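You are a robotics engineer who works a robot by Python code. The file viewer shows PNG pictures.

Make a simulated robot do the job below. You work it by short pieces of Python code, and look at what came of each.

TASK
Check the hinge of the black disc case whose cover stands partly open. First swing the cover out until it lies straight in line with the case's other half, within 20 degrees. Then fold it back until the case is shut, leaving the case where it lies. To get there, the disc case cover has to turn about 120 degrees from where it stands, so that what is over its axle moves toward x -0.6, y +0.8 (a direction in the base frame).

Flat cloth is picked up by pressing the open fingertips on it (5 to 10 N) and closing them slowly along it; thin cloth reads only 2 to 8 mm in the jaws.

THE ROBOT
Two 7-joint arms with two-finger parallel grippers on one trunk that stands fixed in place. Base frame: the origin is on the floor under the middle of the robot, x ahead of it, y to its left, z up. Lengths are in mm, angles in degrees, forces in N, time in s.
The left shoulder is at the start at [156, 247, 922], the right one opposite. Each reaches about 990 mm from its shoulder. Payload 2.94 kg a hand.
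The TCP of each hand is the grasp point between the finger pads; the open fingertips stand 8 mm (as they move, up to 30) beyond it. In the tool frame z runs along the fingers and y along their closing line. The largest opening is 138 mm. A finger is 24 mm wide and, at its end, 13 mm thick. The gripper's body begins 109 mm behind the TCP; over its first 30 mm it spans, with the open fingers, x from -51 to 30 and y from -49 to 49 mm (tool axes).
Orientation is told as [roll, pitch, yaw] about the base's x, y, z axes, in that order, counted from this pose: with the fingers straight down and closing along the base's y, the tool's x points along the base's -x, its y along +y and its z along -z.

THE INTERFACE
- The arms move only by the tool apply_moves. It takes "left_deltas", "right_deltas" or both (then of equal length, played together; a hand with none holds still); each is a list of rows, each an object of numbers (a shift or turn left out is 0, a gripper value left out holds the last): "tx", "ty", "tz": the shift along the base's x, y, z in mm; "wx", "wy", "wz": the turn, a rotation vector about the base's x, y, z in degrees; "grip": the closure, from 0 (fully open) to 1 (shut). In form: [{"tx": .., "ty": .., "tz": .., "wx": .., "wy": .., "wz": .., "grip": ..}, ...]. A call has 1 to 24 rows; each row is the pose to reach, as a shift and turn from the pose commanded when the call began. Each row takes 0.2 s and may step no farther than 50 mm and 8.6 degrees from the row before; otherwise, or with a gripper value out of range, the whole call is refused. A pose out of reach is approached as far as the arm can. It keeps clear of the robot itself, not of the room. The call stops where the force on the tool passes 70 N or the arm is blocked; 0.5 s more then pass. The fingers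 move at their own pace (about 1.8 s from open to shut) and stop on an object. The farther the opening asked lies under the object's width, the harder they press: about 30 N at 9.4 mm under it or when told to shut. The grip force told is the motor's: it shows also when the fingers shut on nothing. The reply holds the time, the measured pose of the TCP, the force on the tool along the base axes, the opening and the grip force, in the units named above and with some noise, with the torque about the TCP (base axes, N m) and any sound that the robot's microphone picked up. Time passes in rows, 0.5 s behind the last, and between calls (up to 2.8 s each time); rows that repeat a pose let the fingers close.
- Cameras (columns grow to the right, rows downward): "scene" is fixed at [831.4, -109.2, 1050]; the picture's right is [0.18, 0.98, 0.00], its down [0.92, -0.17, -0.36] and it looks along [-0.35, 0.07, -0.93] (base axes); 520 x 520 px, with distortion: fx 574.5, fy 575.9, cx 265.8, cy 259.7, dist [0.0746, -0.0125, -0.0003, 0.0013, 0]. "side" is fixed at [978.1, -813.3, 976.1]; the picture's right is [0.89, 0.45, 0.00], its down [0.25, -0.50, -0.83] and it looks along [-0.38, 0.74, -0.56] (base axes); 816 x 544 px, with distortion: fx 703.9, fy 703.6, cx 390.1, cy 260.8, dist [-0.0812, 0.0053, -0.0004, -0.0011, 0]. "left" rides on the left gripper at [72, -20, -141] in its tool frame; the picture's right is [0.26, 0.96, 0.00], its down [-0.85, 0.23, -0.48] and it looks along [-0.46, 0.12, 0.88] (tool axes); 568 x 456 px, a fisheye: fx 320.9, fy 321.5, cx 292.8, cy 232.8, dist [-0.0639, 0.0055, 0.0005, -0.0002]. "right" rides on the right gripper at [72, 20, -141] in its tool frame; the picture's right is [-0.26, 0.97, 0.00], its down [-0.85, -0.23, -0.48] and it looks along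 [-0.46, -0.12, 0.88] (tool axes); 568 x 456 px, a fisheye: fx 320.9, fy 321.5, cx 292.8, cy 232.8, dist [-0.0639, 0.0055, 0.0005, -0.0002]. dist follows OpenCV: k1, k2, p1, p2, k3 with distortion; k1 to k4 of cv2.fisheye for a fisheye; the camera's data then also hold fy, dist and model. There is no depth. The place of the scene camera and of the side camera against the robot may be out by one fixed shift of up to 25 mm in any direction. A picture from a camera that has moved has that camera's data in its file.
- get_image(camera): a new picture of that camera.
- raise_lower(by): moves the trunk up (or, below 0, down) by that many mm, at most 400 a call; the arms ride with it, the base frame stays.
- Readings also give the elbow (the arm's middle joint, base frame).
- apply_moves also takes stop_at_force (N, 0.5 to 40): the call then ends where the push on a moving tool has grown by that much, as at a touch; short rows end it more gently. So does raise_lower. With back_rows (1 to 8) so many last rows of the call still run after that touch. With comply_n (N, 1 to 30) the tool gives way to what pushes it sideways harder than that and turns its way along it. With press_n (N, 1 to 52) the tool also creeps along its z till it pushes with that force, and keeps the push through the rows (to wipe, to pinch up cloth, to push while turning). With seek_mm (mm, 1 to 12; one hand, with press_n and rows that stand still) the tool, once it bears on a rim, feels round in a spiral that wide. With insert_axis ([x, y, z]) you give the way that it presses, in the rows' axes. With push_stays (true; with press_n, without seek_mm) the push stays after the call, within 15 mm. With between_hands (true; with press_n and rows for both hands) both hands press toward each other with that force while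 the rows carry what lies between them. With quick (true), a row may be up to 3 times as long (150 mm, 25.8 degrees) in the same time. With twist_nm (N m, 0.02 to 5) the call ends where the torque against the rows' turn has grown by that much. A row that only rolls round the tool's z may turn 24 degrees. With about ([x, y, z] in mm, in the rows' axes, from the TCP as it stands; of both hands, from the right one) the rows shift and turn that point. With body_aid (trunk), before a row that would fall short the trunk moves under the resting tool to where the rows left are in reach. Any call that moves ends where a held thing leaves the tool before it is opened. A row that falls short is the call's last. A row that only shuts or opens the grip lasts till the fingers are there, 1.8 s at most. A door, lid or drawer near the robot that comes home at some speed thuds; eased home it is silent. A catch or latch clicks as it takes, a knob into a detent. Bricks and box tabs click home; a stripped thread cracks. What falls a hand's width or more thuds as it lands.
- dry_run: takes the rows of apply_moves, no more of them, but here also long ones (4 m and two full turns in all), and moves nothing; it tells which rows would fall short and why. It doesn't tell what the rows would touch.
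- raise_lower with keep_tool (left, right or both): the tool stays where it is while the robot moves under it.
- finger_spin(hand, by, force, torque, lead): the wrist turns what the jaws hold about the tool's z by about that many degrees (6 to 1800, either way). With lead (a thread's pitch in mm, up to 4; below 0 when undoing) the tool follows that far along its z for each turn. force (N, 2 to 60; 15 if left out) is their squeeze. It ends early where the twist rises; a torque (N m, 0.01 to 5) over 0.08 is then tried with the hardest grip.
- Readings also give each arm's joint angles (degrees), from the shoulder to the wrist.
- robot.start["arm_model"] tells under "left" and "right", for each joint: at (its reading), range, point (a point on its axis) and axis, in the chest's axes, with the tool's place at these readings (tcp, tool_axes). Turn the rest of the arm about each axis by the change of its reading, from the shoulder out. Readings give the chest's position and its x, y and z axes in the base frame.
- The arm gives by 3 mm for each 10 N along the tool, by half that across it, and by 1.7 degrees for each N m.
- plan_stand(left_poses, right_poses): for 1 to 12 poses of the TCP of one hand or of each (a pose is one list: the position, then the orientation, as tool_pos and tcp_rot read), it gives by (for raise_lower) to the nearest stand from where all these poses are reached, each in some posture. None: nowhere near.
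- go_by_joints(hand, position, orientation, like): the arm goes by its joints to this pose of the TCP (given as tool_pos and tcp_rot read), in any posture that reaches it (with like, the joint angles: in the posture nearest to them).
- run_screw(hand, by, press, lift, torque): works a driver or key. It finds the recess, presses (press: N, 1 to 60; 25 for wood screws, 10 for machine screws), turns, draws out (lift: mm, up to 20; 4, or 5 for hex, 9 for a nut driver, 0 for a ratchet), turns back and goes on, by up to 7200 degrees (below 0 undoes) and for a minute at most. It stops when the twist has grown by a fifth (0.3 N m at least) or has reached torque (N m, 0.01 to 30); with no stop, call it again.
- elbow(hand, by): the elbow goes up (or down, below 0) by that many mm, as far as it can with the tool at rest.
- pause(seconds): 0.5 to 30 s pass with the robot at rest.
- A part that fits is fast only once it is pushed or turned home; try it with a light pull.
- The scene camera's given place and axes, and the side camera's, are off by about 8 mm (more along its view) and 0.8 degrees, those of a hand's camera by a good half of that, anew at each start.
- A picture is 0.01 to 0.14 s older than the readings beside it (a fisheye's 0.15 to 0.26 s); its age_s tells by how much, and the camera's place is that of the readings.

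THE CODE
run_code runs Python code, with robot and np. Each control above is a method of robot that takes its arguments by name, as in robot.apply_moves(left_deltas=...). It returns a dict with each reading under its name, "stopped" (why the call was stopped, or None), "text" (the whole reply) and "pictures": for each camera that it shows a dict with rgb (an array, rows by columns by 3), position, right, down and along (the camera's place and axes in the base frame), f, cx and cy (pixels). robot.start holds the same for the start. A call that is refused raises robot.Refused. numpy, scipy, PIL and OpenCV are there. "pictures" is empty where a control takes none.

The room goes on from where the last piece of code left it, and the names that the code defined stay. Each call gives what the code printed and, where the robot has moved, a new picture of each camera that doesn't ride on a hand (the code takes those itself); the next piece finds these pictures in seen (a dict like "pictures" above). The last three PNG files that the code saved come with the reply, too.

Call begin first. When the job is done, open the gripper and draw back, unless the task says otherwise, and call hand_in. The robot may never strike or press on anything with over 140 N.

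Request:
begin()

```text
The code runs in /workdir/runs/start0.
time: 0.0
left_tool_pos: [478.9, 173.3, 556.2]
left_tcp_rot: [0.0, 0.0, -0.1]
left_force: [-0.1, 0.7, -0.2]
left_wrist_torque: [0.0, -0.02, 0.03]
left_grip_width: 137.8
left_finger_force: 0.0
left_joint angles: [43.7, 46.9, -38.3, 142.5, 57.8, -115.1, 80.5]
left_elbow: [333.6, 473.5, 683.8]
right_tool_pos: [463.4, -214.8, 517.5]
right_tcp_rot: [0.0, 0.0, 0.0]
right_force: [0.1, -0.2, 0.0]
right_wrist_torque: [0.0, -0.02, 0.0]
right_grip_width: 138.0
right_finger_force: 0.1
right_joint angles: [30.7, 44.8, -32.2, 142.1, 47.6, -115.1, 68.7]
right_elbow: [265.8, -481.4, 651.5]
trunk travel left (down, up): [-99.0, 635.0]
chest position: [122.7, -0.4, 928.2]
chest axes: [[0.9412, 0.0, -0.3378], [0.0, 1.0, 0.0], [0.3378, 0.0, 0.9412]]
at 0 s; pictures: scene, side
```

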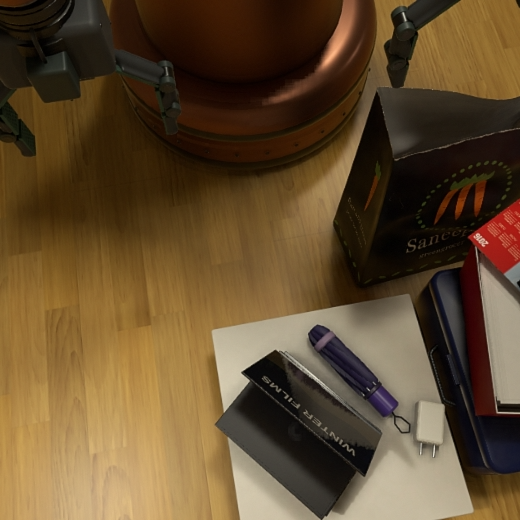

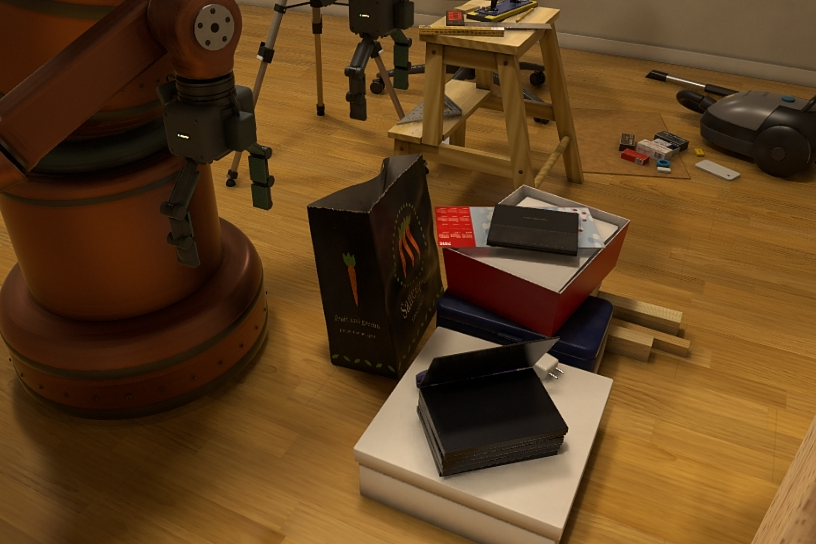

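```python
import cv2, json
from PIL import Image
S=robot.start
print(S.keys())
for k,p in S['pictures'].items():
    print(k,{a:(b if a!='rgb' else b.shape) for a,b in p.items()})
print(S['arm_model'])
def crop(p,box,s,name):
    im=Image.fromarray(p['rgb'] if isinstance(p,dict) else p).crop(box)
    im=im.resize((int(im.width*s),int(im.height*s)),Image.BICUBIC); im.save(name)
crop(S['pictures']['scene'],(190,290,480,520),4,'a.png')
crop(S['pictures']['side'],(340,290,640,544),4,'b.png')
```

```text
dict_keys(['stopped', 'text', 'time', 'left_tool_pos', 'left_tcp_rot', 'left_force', 'left_wrist_torque', 'left_grip_width', 'left_finger_force', 'left_joint angles', 'left_elbow', 'right_tool_pos', 'right_tcp_rot', 'right_force', 'right_wrist_torque', 'right_grip_width', 'right_finger_force', 'right_joint angles', 'right_elbow', 'trunk travel left (down, up)', 'chest position', 'chest axes', 'pictures', 'arm_model'])
scene {'position': array([ 831.4, -109.2, 1050. ]), 'right': array([0.1825, 0.9832, 0.    ]), 'down': array([ 0.9188, -0.1705, -0.356 ]), 'along': array([-0.3501,  0.065 , -0.9345]), 'f': 574.5, 'cx': 265.8, 'cy': 259.7, 'fy': 575.9, 'dist': array([ 0.0746, -0.0125, -0.0003,  0.0013,  0.    ]), 'model': 'radial', 'age_s': 0.106, 'rgb': (520, 520, 3)}
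right {'position': array([ 391. , -193.7,  660.3]), 'right': array([2.618e-01, 9.651e-01, 5.000e-04]), 'down': array([ 0.8489, -0.2305,  0.4757]), 'along': array([ 0.4593, -0.1242, -0.8795]), 'f': 320.9, 'cx': 292.8, 'cy': 232.8, 'fy': 321.5, 'dist': array([-0.0639,  0.0055,  0.0005, -0.0002]), 'model': 'fisheye', 'age_s': 0.2, 'rgb': (456, 568, 3)}
left {'position': array([407.4, 154.1, 698.6]), 'right': array([-2.640e-01,  9.645e-01,  3.000e-04]), 'down': array([0.848 , 0.2319, 0.4765]), 'along': array([ 0.4596,  0.1262, -0.8791]), 'f': 320.9, 'cx': 292.8, 'cy': 232.8, 'fy': 321.5, 'dist': array([-0.0639,  0.0055,  0.0005, -0.0002]), 'model': 'fisheye', 'age_s': 0.171, 'rgb': (456, 568, 3)}
side {'position': array([ 978.1, -813.3,  976.1]), 'right': array([0.8912, 0.4537, 0.    ]), 'down': array([ 0.2542, -0.4992, -0.8284]), 'along': array([-0.3758,  0.7382, -0.5602]), 'f': 703.9, 'cx': 390.1, 'cy': 260.8, 'fy': 703.6, 'dist': array([-0.0812,  0.0053, -0.0004, -0.0011,  0.    ]), 'model': 'radial', 'age_s': 0.102, 'rgb': (544, 816, 3)}
{'left': {'at': [43.75, 46.85, -38.34, 142.48, 57.84, -115.06, 80.51], 'range': [[-66.0, 170.0], [-23.0, 147.0], [-147.0, 147.0], [2.0, 144.0], [-164.0, 164.0], [-115.0, 115.0], [-172.0, 172.0]], 'point': [[19.6, 175.0, 0.0], [34.7, 247.1, 5.8], [102.2, 321.0, -45.1], [284.4, 474.3, -159.2], [315.3, 372.8, -114.6], [375.6, 173.7, 12.8], [394.1, 173.7, -39.0]], 'axis': [[0.0001, -0.9553, -0.2955], [0.7221, -0.2043, 0.6609], [-0.601, -0.6583, 0.4532], [-0.1794, -0.4415, -0.8792], [0.0024, 0.8935, -0.4492], [-0.9283, -0.165, -0.3332], [-0.3378, -0.0001, 0.9412]], 'slides': [False, False, False, False, False, False, False], 'tcp': [462.4, 173.7, -229.1], 'tool_axes': [[-0.9412, -0.0001, -0.3378], [-0.0002, 1.0, 0.0], [0.3378, 0.0001, -0.9412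]]}, 'right': {'at': [30.73, 44.78, -32.19, 142.08, 47.64, -115.08, 68.65], 'range': [[-66.0, 170.0], [-23.0, 147.0], [-147.0, 147.0], [2.0, 144.0], [-164.0, 164.0], [-115.0, 115.0], [-172.0, 172.0]], 'point': [[19.6, -174.9, 0.0], [30.8, -248.0, 2.9], [81.7, -322.9, -63.4], [227.5, -481.5, -216.0], [276.1, -388.3, -169.3], [372.7, -213.8, -28.8], [391.3, -213.8, -80.6]], 'axis': [[-0.0001, -0.9553, 0.2955], [-0.8594, -0.151, -0.4886], [0.4532, -0.6676, -0.5907], [0.2573, -0.5365, 0.8037], [0.167, 0.8439, 0.5099], [0.8767, -0.3637, 0.3149], [0.3379, -0.0004, -0.9412]], 'slides': [False, False, False, False, False, False, False], 'tcp': [459.6, -213.9, -270.7], 'tool_axes': [[-0.9412, -0.0004, -0.3379], [-0.0002, 1.0, -0.0005], [0.3379, -0.0004, -0.9412]]}}
at 0 s; pictures: a.png, b.png
```

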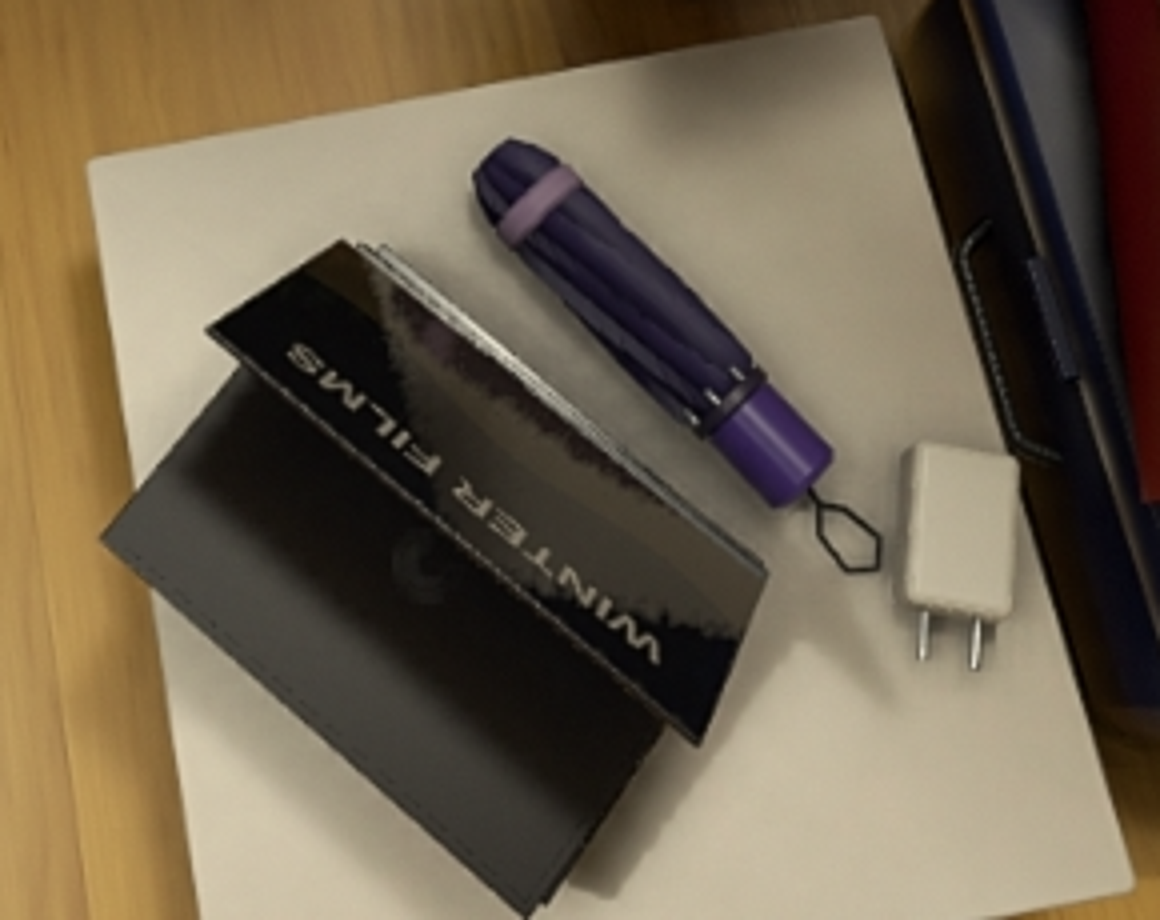

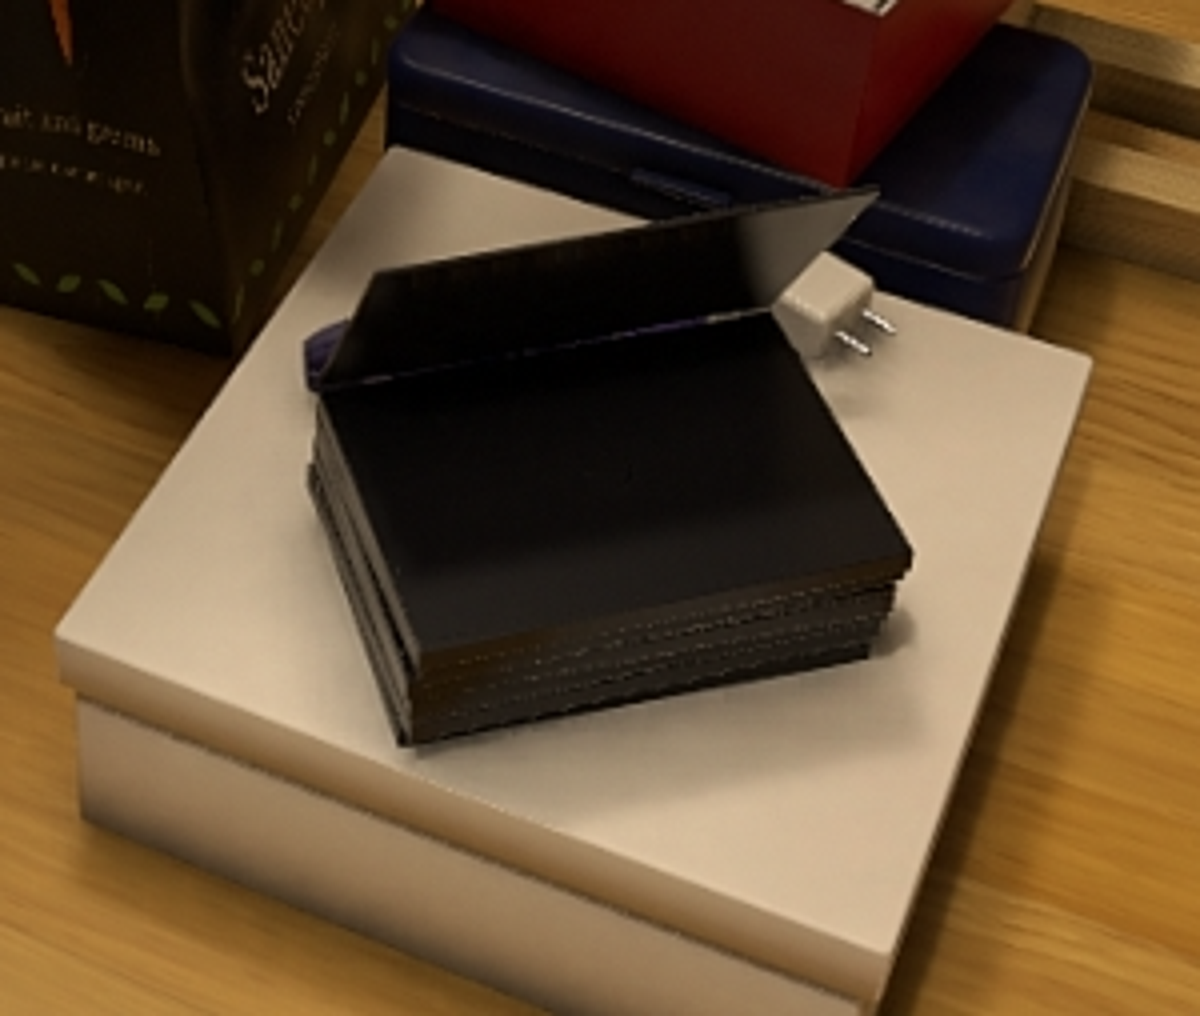

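```python
np.set_printoptions(precision=1,suppress=True)
def Kmat(p): return np.array([[p['f'],0,p['cx']],[0,p['fy'],p['cy']],[0,0,1.]])
def Rm(p): return np.array([p['right'],p['down'],p['along']])
def ray(p,uv):
    pt=np.array([[uv]],float)
    if p['model']=='fisheye': n=cv2.fisheye.undistortPoints(pt,Kmat(p),np.array(p['dist'],float))[0,0]
    else: n=cv2.undistortPoints(pt,Kmat(p),np.array(p['dist'],float))[0,0]
    d=Rm(p).T@np.array([n[0],n[1],1]); return np.array(p['position'],float),d/np.linalg.norm(d)
def proj(p,X):
    X=np.atleast_2d(np.array(X,float)); c=(X-p['position'])@Rm(p).T
    if p['model']=='fisheye': uv=cv2.fisheye.projectPoints(c[None],np.zeros(3),np.zeros(3),Kmat(p),np.array(p['dist'],float))[0][0]
    else: uv=cv2.projectPoints(c,np.zeros(3),np.zeros(3),Kmat(p),np.array(p['dist'],float))[0][:,0]
    return uv
def tri(obs):
    A=np.zeros((3,3));b=np.zeros(3);R=[]
    for p,uv in obs:
        o,d=ray(p,uv);M=np.eye(3)-np.outer(d,d);A+=M;b+=M@o;R.append((o,M))
    X=np.linalg.solve(A,b);return X,[round(float(np.linalg.norm(M@(X-o))),1) for o,M in R]
def onz(p,uv,z):
    o,d=ray(p,uv);return o+d*(z-o[2])/d[2]
sc=S['pictures']['scene'];sd=S['pictures']['side']
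A=lambda u,v:(190+u/4-.375,290+v/4-.375)
B=lambda u,v:(340+u/4-.375,290+v/4-.375)
P={'covL':((207,330),(380,272)),'covR':((699,743),(878,188)),'hinL':((343,240),(322,390)),'hinR':((768,570),(772,308)),'baseL':((102,541),(420,655)),'baseR':((528,916),(912,552)),'box1':((90,162),(56,632)),'box2':((877,17),(395,147)),'box3':((1134,888),(1092,358)),'umb':((510,160),(315,345)),'plug':((975,668),(893,328))}
W={}
for k,(a,b) in P.items():
    W[k],e=tri([(sc,A(*a)),(sd,B(*b))]);print(k,W[k],e)
for a,b in [('covL','covR'),('hinL','hinR'),('baseL','baseR'),('covL','hinL'),('covR','hinR'),('baseL','hinL'),('baseR','hinR')]:print(a,b,W[b]-W[a],np.linalg.norm(W[b]-W[a]))
Image.fromarray(S['pictures']['right']['rgb']).resize((1136,912)).save('a.png')
Image.fromarray(S['pictures']['left']['rgb']).resize((1136,912)).save('b.png')
```

```text
covL [ 696.5 -117.   303.5] [1.8, 1.8]
covR [843.4   8.  304. ] [2.6, 2.6]
hinL [650.5 -61.2 177.1] [1.1, 1.1]
hinR [796.6  67.7 176.3] [0.2, 0.2]
baseL [ 741.3 -168.6  177.2] [2.4, 2.4]
baseR [888.5 -43.4 181.1] [2.2, 2.2]
box1 [ 579.8 -156.3   92.7] [2.0, 2.0]
box2 [577.3 189.7  91.5] [2.7, 2.7]
box3 [922.  186.2  99.4] [3.4, 3.4]
umb [616.1  15.3 121.4] [4.0, 4.0]
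plug [838.6 146.9 115.8] [3.5, 3.5]
covL covR [146.8 125.    0.5] 192.85484061963714
hinL hinR [146.  128.8  -0.7] 194.74193648160053
baseL baseR [147.2 125.3   3.9] 193.32837863102063
covL hinL [ -46.    55.8 -126.4] 145.63234592200544
covR hinR [ -46.8   59.6 -127.7] 148.4614683718494
baseL hinL [-90.8 107.5  -0.1] 140.67071909397734
baseR hinR [-91.9 111.   -4.8] 144.19236358911894
at 0 s; pictures: a.png, b.png
```

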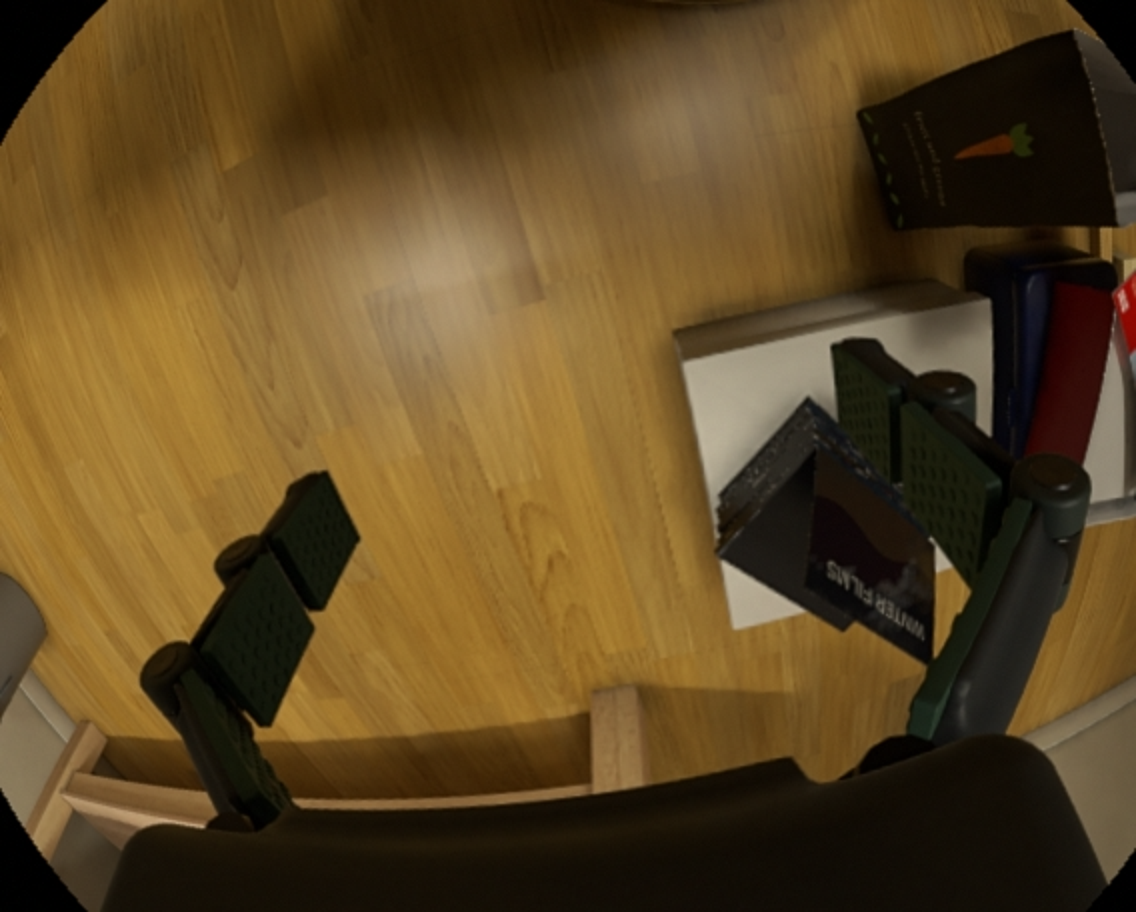

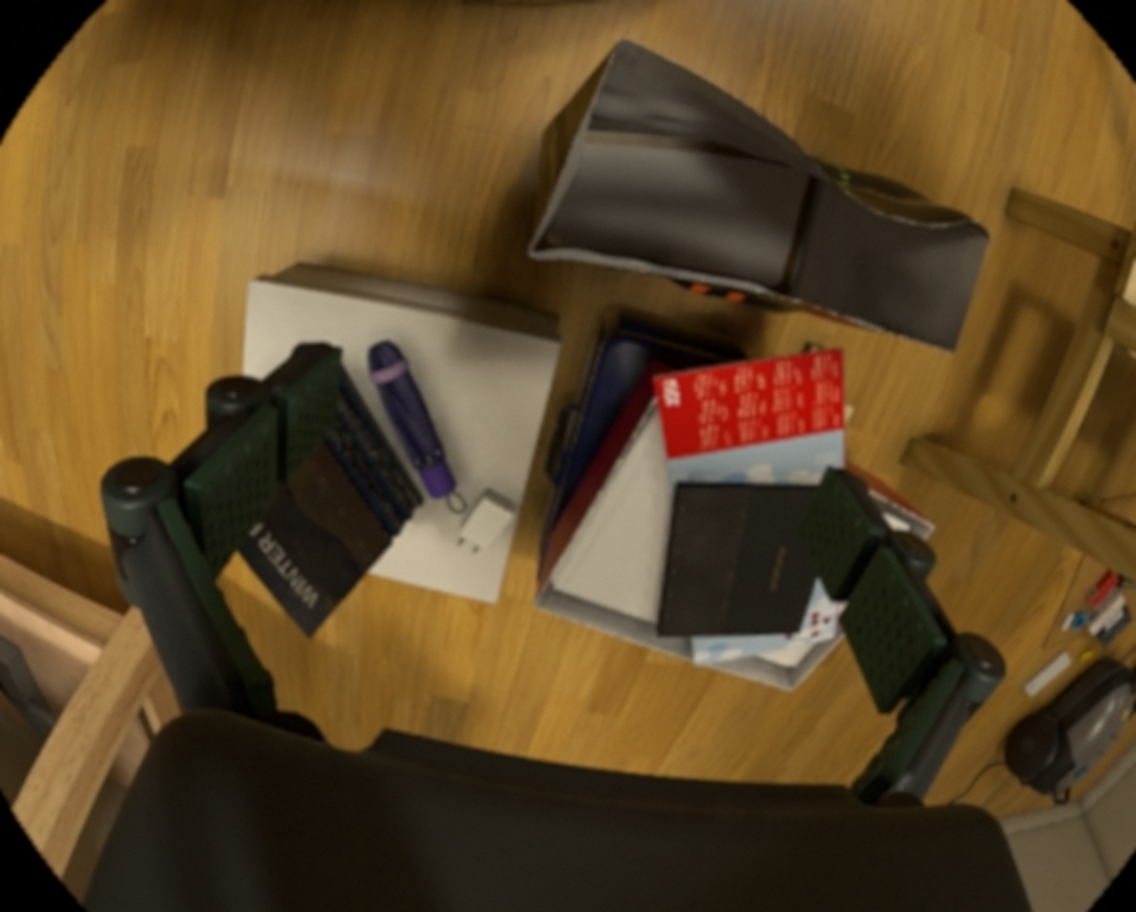

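```python
from scipy.spatial.transform import Rotation as Rot
lc=S['pictures']['left'];rc=S['pictures']['right']
for k,obs in {'bagFR':[(sc,(394,160)),(sd,(370,212)),(lc,(266,127))],'bagBR':[(sc,(378,88)),(sd,(307,205)),(lc,(312,21))],'bagbotF':[(sc,(360,287)),(sd,(397,378))],'bagFL':[(sd,(422,155)),(lc,(477,174))],'redF':[(sd,(556,292)),(lc,(268,301))],'redB':[(sd,(442,247)),(sc,(474,245))],'cal':[(sd,(437,246)),(sc,(468,237)),(lc,(327,189))],
 'box1':[(lc,(125,141)),(rc,(341,181))],'box2':[(lc,(280,171)),(rc,(496,150))],'covR':[(lc,(155.5,317.5)),(rc,(465,332))]}.items(): print(k,*tri(obs))
R0=np.diag([-1.,1,-1])
def rpy(R): return Rot.from_matrix(R@R0.T).as_euler('xyz',degrees=True)
def Rof(e): return Rot.from_euler('xyz',e,degrees=True).as_matrix()@R0
def unit(v): v=np.array(v,float);return v/np.linalg.norm(v)
def frame(z,y):
    z=unit(z);y=np.array(y,float);y=unit(y-z*(y@z));return np.array([np.cross(y,z),y,z]).T
a=unit([147,126,0]);n=np.array([-a[1],a[0],0]);up=np.array([0,0,1.])
H=np.array([650.5,-61.2,177])
def pose(p,R): return [float(x) for x in list(p)+list(rpy(R))]
for s in (25,90):
  for tilt in (0,20,35,50):
    for hd in (0,45,90):
        t=np.radians(tilt);h=np.array([np.cos(np.radians(hd)),np.sin(np.radians(hd)),0])
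        R=frame(h*np.sin(t)-up*np.cos(t),np.cross(up,h))
        p=H+a*s-n*120+up*8
        r=robot.plan_stand(right_poses=[pose(p,R)])
        print(s,tilt,hd,{k:v for k,v in r.items() if k not in('pictures',)} if (s,tilt,hd)==(25,0,0) else r.get('by'))
```

```text
bagFR [462.  137.8 353.5] [3.5, 8.1, 8.9]
bagBR [322.4 153.8 321.9] [6.0, 11.4, 12.5]
bagbotF [513.4 137.7 -31.4] [3.3, 3.3]
bagFL [437.3 410.4 343.4] [7.9, 7.9]
redF [792.3 209.4 240.7] [6.4, 6.4]
redB [550.  266.  224.6] [6.7, 6.7]
cal [550.1 246.9 246.2] [10.6, 5.0, 7.5]
box1 [ 601.2 -157.8  101.6] [0.2, 0.2]
box2 [593.3 178.7 118.9] [4.0, 4.0]
covR [858.2  10.8 304.6] [3.9, 3.9]
25 0 0 {'stopped': None, 'text': 'by: None', 'by': None}
25 0 45 None
25 0 90 None
25 20 0 None
25 20 45 None
25 20 90 None
25 35 0 None
25 35 45 None
25 35 90 None
25 50 0 None
25 50 45 None
25 50 90 None
90 0 0 None
90 0 45 None
90 0 90 None
90 20 0 None
90 20 45 None
90 20 90 None
90 35 0 None
90 35 45 None
90 35 90 None
90 50 0 None
90 50 45 None
90 50 90 None
at 0 s; pictures: scene, side
```

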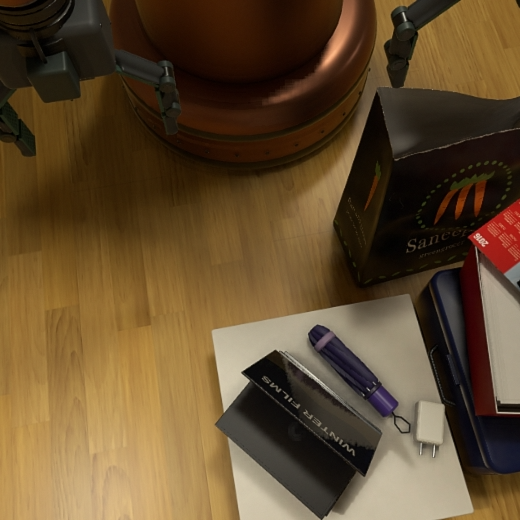

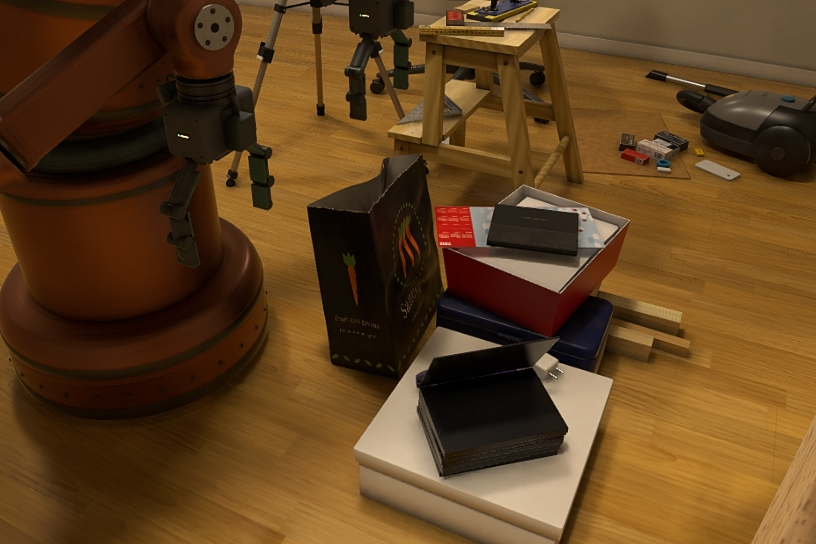

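```python
for p in [(600,-100,300),(650,-100,300),(700,-100,300),(750,-100,300),(700,-100,220),(750,-130,220),(600,0,220),(800,-100,300)]:
    out=[]
    for tilt in (0,30,50):
        t=np.radians(tilt);h=np.array([1.,0,0])
        R=frame(h*np.sin(t)-up*np.cos(t),np.cross(up,h))
        out.append(robot.plan_stand(right_poses=[pose(p,R)])['by'])
    print(p,out)
r=robot.dry_run(right_deltas=[dict(tx=100,ty=50,tz=-100),dict(tx=200,ty=70,tz=-200,wy=-20),dict(tx=285,ty=75,tz=-310,wy=-35)]);print(r['text'])
```

```text
(600, -100, 300) [0.0, 0.0, 0.0]
(650, -100, 300) [0.0, 0.0, 0.0]
(700, -100, 300) [0.0, 0.0, 0.0]
(750, -100, 300) [None, 0.0, 0.0]
(700, -100, 220) [None, 0.0, 0.0]
(750, -130, 220) [None, 0.0, 0.0]
(600, 0, 220) [0.0, 0.0, 0.0]
(800, -100, 300) [None, 0.0, 0.0]
every row is in reach
at 0 s; pictures: scene, side
```

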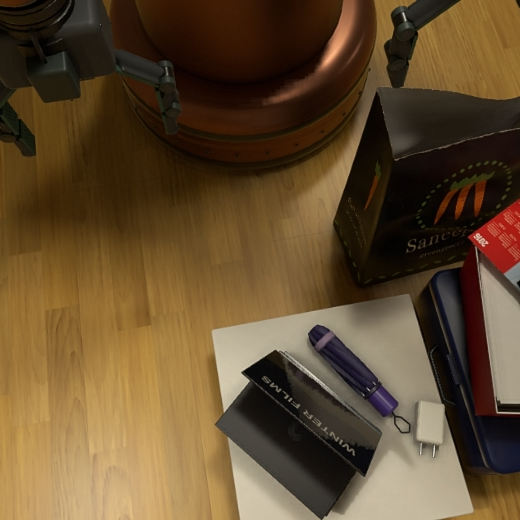

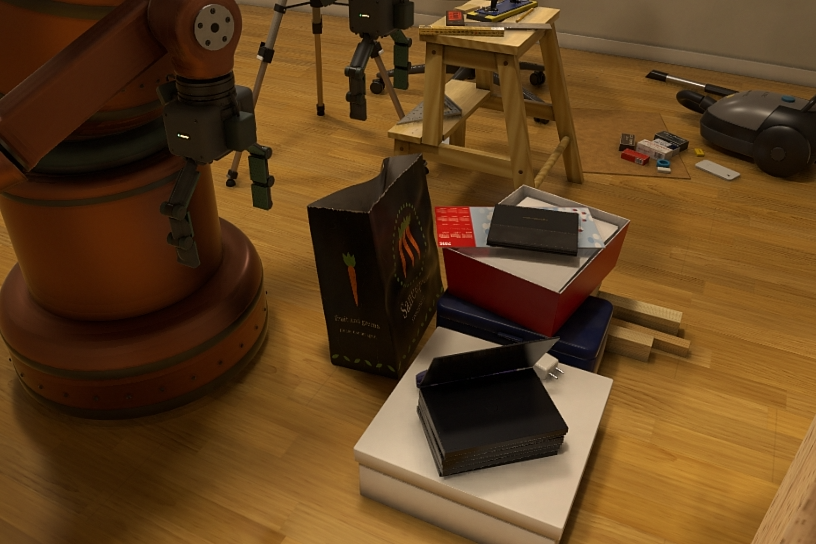

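```python
st=dict(S)
def cur(h): return np.array(st[h+'_tool_pos'],float),Rof(st[h+'_tcp_rot'])
def row(p0,R0_,p,R,g=None):
    d=np.array(p)-p0;w=Rot.from_matrix(R@R0_.T).as_rotvec(degrees=True)
    o=dict(tx=float(d[0]),ty=float(d[1]),tz=float(d[2]),wx=float(w[0]),wy=float(w[1]),wz=float(w[2]))
    if g is not None:o['grip']=float(g)
    return o
def dry(h,poses):
    p0,Rr=cur(h)
    return robot.dry_run(**{h+'_deltas':[row(p0,Rr,p,R) for p,R in poses]})['text']
def tilted(tilt,hd,roll=0):
    t=np.radians(tilt);h=np.array([np.cos(np.radians(hd)),np.sin(np.radians(hd)),0])
    return frame(h*np.sin(t)-up*np.cos(t),np.cross(up,h))@Rot.from_euler('z',roll,degrees=True).as_matrix()
for p in [(760,-135,200),(800,-90,200)]:
  for tilt,hd in [(20,0),(35,0),(35,40),(50,40),(35,70),(50,70)]:
    print('R',p,tilt,hd,dry('right',[(p,tilted(tilt,hd))]))
for p in [(720,-95,320),(600,50,215),(660,110,215)]:
  for tilt,hd in [(0,0),(20,-30),(35,0),(35,-50),(55,0),(55,30)]:
    print('L',p,tilt,hd,dry('left',[(p,tilted(tilt,hd))]))
```

```text
R (760, -135, 200) 20 0 every row is in reach
R (760, -135, 200) 35 0 every row is in reach
R (760, -135, 200) 35 40 every row is in reach
R (760, -135, 200) 50 40 every row is in reach
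R (760, -135, 200) 35 70 right hand would fall short: row 1 (row 1: the arm is stretched; short by 16.0 mm and 3.0 degrees; the last pose is in reach with the trunk moved by -50.0 mm; with body_aid the robot looks for a place from which the rows are in reach)
R (760, -135, 200) 50 70 right hand would fall short: row 1 (row 1: the arm is stretched; short by 30.0 mm and 6.0 degrees; the last pose is in reach with the trunk moved by -50.0 mm; with body_aid the robot looks for a place from which the rows are in reach)
R (800, -90, 200) 20 0 right hand would fall short: row 1 (row 1: the arm is stretched; short by 18.0 mm and 1.0 degrees; the last pose is in reach with the trunk moved by -50.0 mm; with body_aid the robot looks for a place from which the rows are in reach)
R (800, -90, 200) 35 0 every row is in reach
R (800, -90, 200) 35 40 right hand would fall short: row 1 (row 1: the arm is stretched; short by 5.0 mm and 0.0 degrees; the last pose is in reach with the trunk moved by -50.0 mm; with body_aid the robot looks for a place from which the rows are in reach)
R (800, -90, 200) 50 40 right hand would fall short: row 1 (row 1: the arm is stretched; short by 9.0 mm and 1.0 degrees; the last pose is in reach with the trunk moved by -50.0 mm; with body_aid the robot looks for a place from which the rows are in reach)
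R (800, -90, 200) 35 70 right hand would fall short: row 1 (row 1: the arm is stretched; short by 40.0 mm and 7.0 degrees; the last pose is in reach with the trunk moved by -50.0 mm; with body_aid the robot looks for a place from which the rows are in reach)
R (800, -90, 200) 50 70 right hand would fall short: row 1 (row 1: the arm is stretched; short by 52.0 mm and 9.0 degrees; no clear posture reaches the last pose from here; with body_aid the robot looks for a place from which the rows are in reach)
L (720, -95, 320) 0 0 left hand would fall short: row 1 (row 1: the arm is stretched; short by 6.0 mm and 0.0 degrees; the last pose is in reach with the trunk moved by -50.0 mm; with body_aid the robot looks for a place from which the rows are in reach)
L (720, -95, 320) 20 -30 every row is in reach
L (720, -95, 320) 35 0 every row is in reach
L (720, -95, 320) 35 -50 every row is in reach
L (720, -95, 320) 55 0 every row is in reach
L (720, -95, 320) 55 30 left hand would fall short: row 1 (row 1: the arm would meet the other arm; short by 125.0 mm and 18.0 degrees; no clear posture reaches the last pose from here; it does with the tool turned by [-15.0, -9.0, -25.0] degrees about the base axes; with body_aid the robot looks for a place from which the rows are in reach)
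L (600, 50, 215) 0 0 every row is in reach
L (600, 50, 215) 20 -30 every row is in reach
L (600, 50, 215) 35 0 every row is in reach
L (600, 50, 215) 35 -50 every row is in reach
L (600, 50, 215) 55 0 every row is in reach
L (600, 50, 215) 55 30 every row is in reach
L (660, 110, 215) 0 0 every row is in reach
L (660, 110, 215) 20 -30 every row is in reach
L (660, 110, 215) 35 0 every row is in reach
L (660, 110, 215) 35 -50 every row is in reach
L (660, 110, 215) 55 0 every row is in reach
L (660, 110, 215) 55 30 every row is in reach
at 0 s; pictures: scene, side
```

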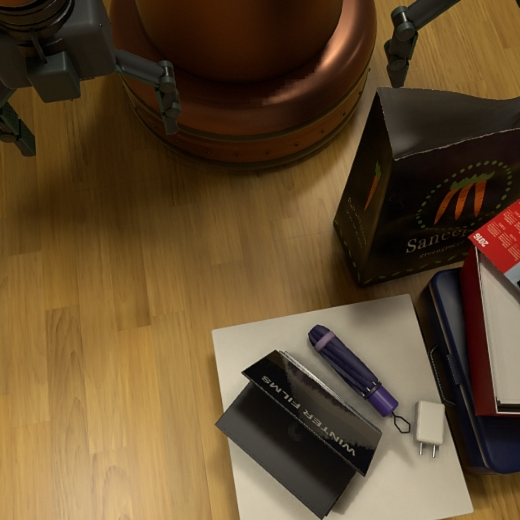

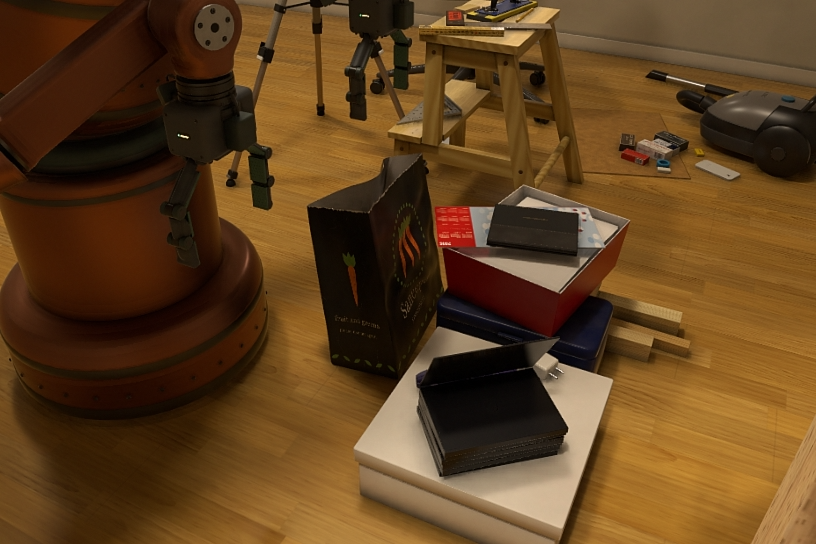

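```python
def upd(r):
    global st
    st={**st,**{k:v for k,v in r.items() if k!='pictures'}};return r
def brief(r,hs=('left','right')):
    print('t',r.get('time'),'stopped',r['stopped'])
    for h in hs: print(' ',h,r[h+'_tool_pos'],r[h+'_tcp_rot'],'F',r[h+'_force'],'w',r[h+'_grip_width'],r[h+'_finger_force'])
    for l in r['text'].split('\n'):
        if any(w in l.lower() for w in('sound','short','click','thud','heard')):print('  !',l)
cmd={h:cur(h) for h in('left','right')}
def path(p0,Ra,poses,step,ang):
    out=[]
    for p,R in poses:
        p=np.array(p,float);w=Rot.from_matrix(R@Ra.T).as_rotvec()
        k=max(1,int(np.ceil(max(np.linalg.norm(p-p0)/step,np.degrees(np.linalg.norm(w))/ang))))
        for i in range(1,k+1): out.append((p0+(p-p0)*i/k,Rot.from_rotvec(w*i/k).as_matrix()@Ra))
        p0,Ra=p,R
    return out
def move(h,poses,g=None,step=30,ang=6,quiet=False,**kw):
    pts=path(*cmd[h],poses,step,ang)
    while pts:
        ch,pts=pts[:24],pts[24:]
        p0,Ra=cmd[h]
        r=upd(robot.apply_moves(**{h+'_deltas':[row(p0,Ra,p,R,g) for p,R in ch]},**kw))
        cmd[h]=ch[-1]
        if r['stopped'] or np.linalg.norm(cur(h)[0]-ch[-1][0])>6:
            print('resync',r['text']);cmd[h]=cur(h);break
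    if not quiet: brief(r,(h,))
    return r
def img(c):
    r=robot.get_image(camera=c);return r['pictures'][c]
def save(p,name,s=2,box=None,gam=0.7):
    im=(255*(p['rgb']/255.)**gam).astype(np.uint8)
    crop(im,box or (0,0,im.shape[1],im.shape[0]),s,name)
r=move('left',[(cmd['left'][0]+[40,0,40],cmd['left'][1])])
r=upd(robot.raise_lower(by=-85));print(r['text'])
cmd={h:cur(h) for h in('left','right')}
```

```text
t 1.0 stopped None
  left [519.3, 174.1, 594.7] [0.1, 0.1, -0.1] F [0.3, 0.8, -0.3] w 137.8 0.1
time: 2.7
left_tool_pos: [520.1, 173.2, 499.2]
left_tcp_rot: [-0.2, 1.9, 0.0]
left_force: [0.8, 0.4, 0.5]
left_wrist_torque: [0.0, -0.01, -0.04]
left_grip_width: 137.8
left_finger_force: 0.1
left_joint angles: [54.8, 51.9, -35.0, 144.0, 68.1, -114.9, 85.0]
left_elbow: [401.7, 484.4, 626.1]
right_tool_pos: [453.7, -213.6, 405.4]
right_tcp_rot: [-0.1, 5.3, 0.0]
right_force: [-0.5, 0.0, 0.2]
right_wrist_torque: [0.0, 0.02, -0.01]
right_grip_width: 138.0
right_finger_force: 0.0
right_joint angles: [31.4, 45.5, -32.3, 143.8, 47.4, -115.3, 69.8]
right_elbow: [273.7, -483.3, 551.9]
trunk travel left (down, up): [-14.0, 720.0]
chest position: [162.7, -0.1, 844.2]
chest axes: [[0.8917, 0.0, -0.4526], [0.0, 1.0, 0.0], [0.4526, 0.0, 0.8917]]
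at 3 s; pictures: scene, side
```

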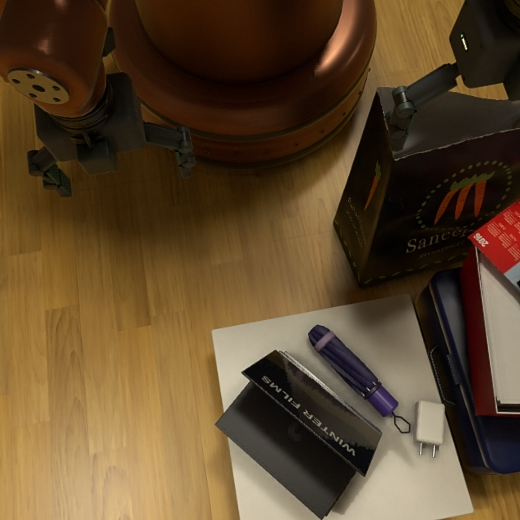

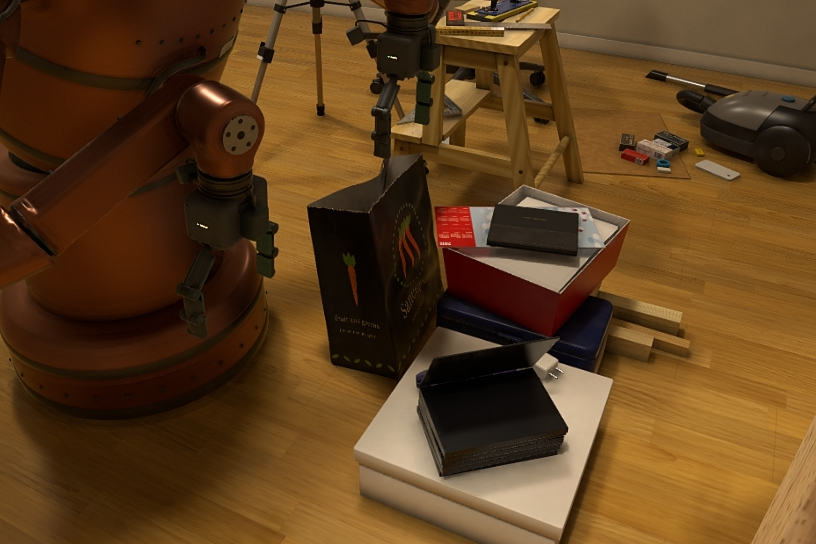

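```python
V={}
r=move('right',[((590,-140,340),tilted(15,35))])
robot.pause(seconds=0.5);V['r1']=img('right');save(V['r1'],'a.png')
r=move('right',[((650,-260,340),tilted(15,60))])
robot.pause(seconds=0.5);V['r2']=img('right');save(V['r2'],'b.png')
```

```text
t 4.8 stopped None
  right [592.3, -139.0, 339.1] [0.0, -14.8, 35.3] F [-0.7, 0.1, 0.4] w 138.0 0.1
t 6.9 stopped None
  right [654.3, -262.4, 337.2] [0.4, -14.8, 60.1] F [0.0, 0.2, 0.8] w 138.0 0.0
at 7 s; pictures: scene, side, a.png, b.png
```

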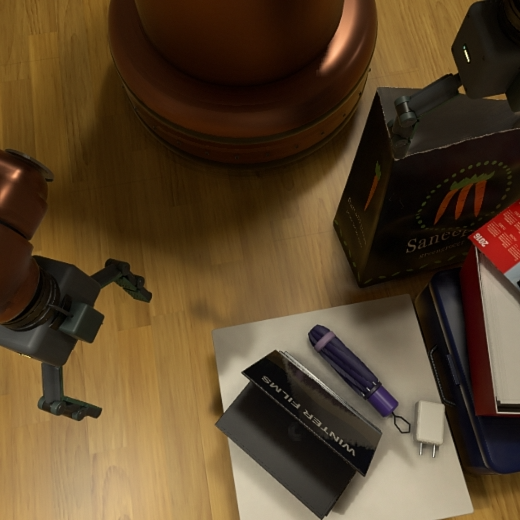

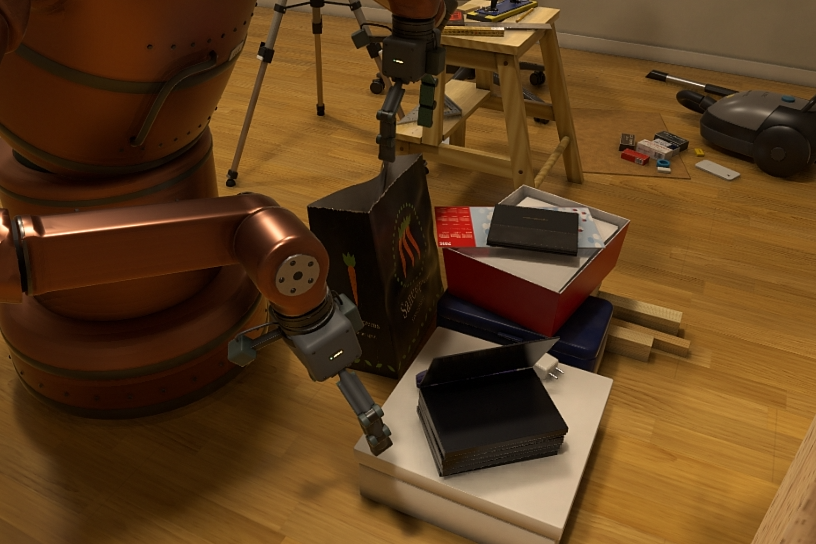

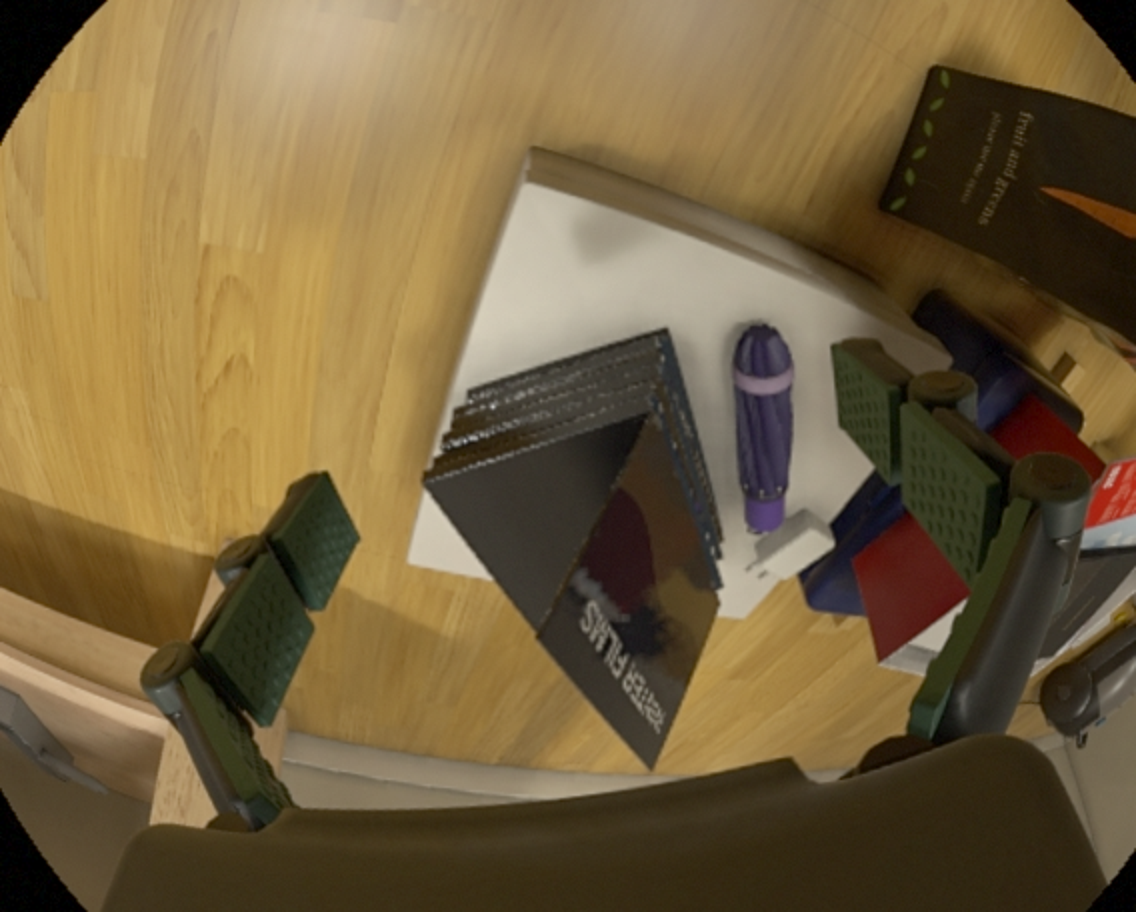

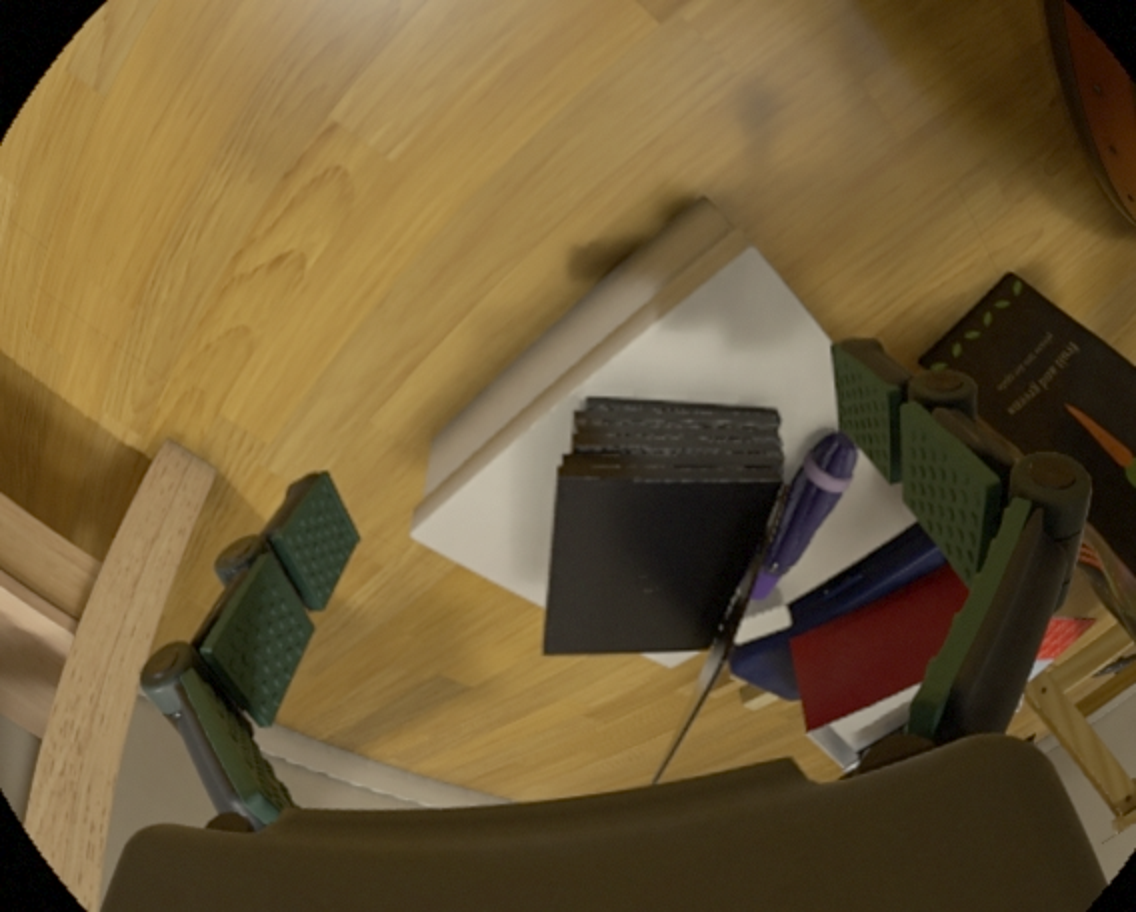

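```python
from scipy.optimize import least_squares
h2=lambda u,v:(u/2-.25,v/2-.25)
cams={'sc':sc,'sd':sd,'r0':rc,'l0':lc,'r1':V['r1'],'r2':V['r2']}
O={k:{'sc':A(*x),'sd':B(*y)} for k,(x,y) in P.items() if k not in('umb','plug')}
O['covL'].update(r1=h2(538,636));O['covR'].update(r1=h2(652,770),r0=h2(930,665),l0=h2(311,635))
O['hinL'].update(r1=h2(648,416),r2=h2(783,483));O['hinR'].update(r1=h2(718,602))
O['baseL'].update(r1=h2(423,484),r2=h2(557,476),r0=h2(719,556));O['baseR'].update(r2=h2(543,655))
O['box1'].update(r1=h2(526,181),r2=h2(752,247),r0=h2(683,362),l0=h2(250,281));O['box2'].update(r0=h2(992,300),l0=h2(560,342),r1=h2(953,360))
O['box3'].update(r1=h2(742,617),r2=h2(671,667),l0=h2(496,602))
O['box4']={'r1':h2(408,564),'r2':h2(411,536),'r0':h2(733,629),'sd':B(890,955)}
O['bagbot']={'r1':h2(879,207),'r2':h2(919,359),'r0':h2(897,230),'sc':(360,287)}
O['bagbot2']={'r1':h2(933,65),'r2':h2(1010,272),'r0':h2(858,111),'sc':(333,222)}
names=list(O)
def adj(p,x,hand=False):
    q=dict(p);R=Rm(p).T
    if hand: R2=R@Rot.from_rotvec(x[3:],degrees=True).as_matrix();q['position']=p['position']+R@x[:3]
    else: R2=Rot.from_rotvec(x[3:],degrees=True).as_matrix()@R;q['position']=p['position']+x[:3]
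    q['right'],q['down'],q['along']=R2.T;return q
def unpack(x):
    c={'sc':adj(sc,x[0:6]+np.r_[x[24:27],0,0,0]),'sd':adj(sd,x[6:12]+np.r_[x[24:27],0,0,0]),'l0':adj(lc,x[18:24],True)}
    for k in('r0','r1','r2'):c[k]=adj(cams[k],x[12:18],True)
    return c,dict(zip(names,x[27:].reshape(-1,3)))
def res(x):
    c,X=unpack(x);o=[]
    for k in names:
        for cn,uv in O[k].items(): o+=list((proj(c[cn],X[k])[0]-uv)/0.8)
    o+=list(x[:12]/np.tile([5,5,5,.5,.5,.5],2))+list(x[12:24]/np.tile([3,3,3,.3,.3,.3],2))+list(x[24:27]/14)
    o+=[X['bagbot'][2]/3,X['bagbot2'][2]/3]
    for g in (['box1','box2','box3','box4'],['baseL','baseR'],['hinL','hinR'],['covL','covR']):
        o+=[(X[k][2]-X[g[0]][2])/1. for k in g[1:]]
    return np.array(o)
x0=np.r_[np.zeros(27),np.concatenate([tri([(cams[c],uv) for c,uv in O[k].items()])[0] for k in names])]
sol=least_squares(res,x0,loss='soft_l1');xs=sol.x;C,X=unpack(xs)
print(xs[:24].reshape(4,6),xs[24:27],np.abs(sol.fun).max(),np.sqrt(np.mean(sol.fun**2)))
for k in names:print(k,X[k])
for p,q in [('covL','covR'),('hinL','hinR'),('baseL','baseR'),('covL','hinL'),('covR','hinR'),('baseL','hinL'),('baseR','hinR')]:print(p,q,X[q]-X[p],np.linalg.norm(X[q]-X[p]))
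print('bagFR',tri([(C['sc'],(394,160)),(C['sd'],(370,212)),(C['l0'],(266,127))]),'bagBR',tri([(C['sc'],(378,88)),(C['sd'],(307,205)),(C['l0'],(312,21))]))
print('bagFL',tri([(C['sd'],(422,155)),(C['l0'],(477,174))]))
print('umb',tri([(C['r1'],h2(762,326)),(C['r2'],h2(838,436)),(C['sc'],A(500,150))]))
print('red',tri([(C['r1'],h2(879,663)),(C['r2'],h2(808,731)),(C['l0'],h2(536,603))]))
save(V['r1'],'a.png',6,(200,150,380,330));save(V['r2'],'b.png',6,(260,180,440,400))
```

```text
[[ 0.4 -1.5 -0.9 -0.9 -0.2  0. ]
 [ 0.1  3.4  0.1  0.1  0.1 -0.3]
 [ 1.1 -1.   3.1  0.   0.3 -0.1]
 [-0.   2.8 -3.3 -0.4 -0.2  0.4]] [ 4.2 17.6 -6.2] 4.205459090625752 0.7517740529126196
covL [ 708.2 -111.4  314.8]
covR [851.7  10.1 314.8]
hinL [667.1 -62.  199. ]
hinR [809.1  61.6 198.7]
baseL [ 753.  -164.1  196.8]
baseR [896.  -42.4 197.4]
box1 [ 596.3 -153.4  117. ]
box2 [596.3 179.6 117.2]
box3 [929.1 179.4 117.3]
box4 [ 930.4 -153.5  117.2]
bagbot [536.1 127.6  -0.7]
bagbot2 [396.8 107.7   0.5]
covL covR [143.5 121.5  -0. ] 188.03772107872362
hinL hinR [142.  123.6  -0.3] 188.22688698096974
baseL baseR [143.1 121.8   0.5] 187.8518368595053
covL hinL [ -41.1   49.4 -115.8] 132.46178083725204
covR hinR [ -42.7   51.5 -116.2] 134.02176950087818
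baseL hinL [-85.9 102.1   2.2] 133.4589937693467
baseR hinR [-87.  103.9   1.3] 135.5339605142367
bagFR (array([473.4, 140.8, 356.8]), [1.6, 0.8, 1.0]) bagBR (array([335.9, 156.9, 327.8]), [0.5, 2.8, 2.7])
bagFL (array([447.6, 421.6, 342.1]), [1.5, 1.5])
umb (array([629.3,  10.8, 127.2]), [0.5, 4.0, 3.7])
red (array([807.1, 211.3, 244. ]), [0.8, 0.6, 0.3])
at 7 s; pictures: a.png, b.png
```

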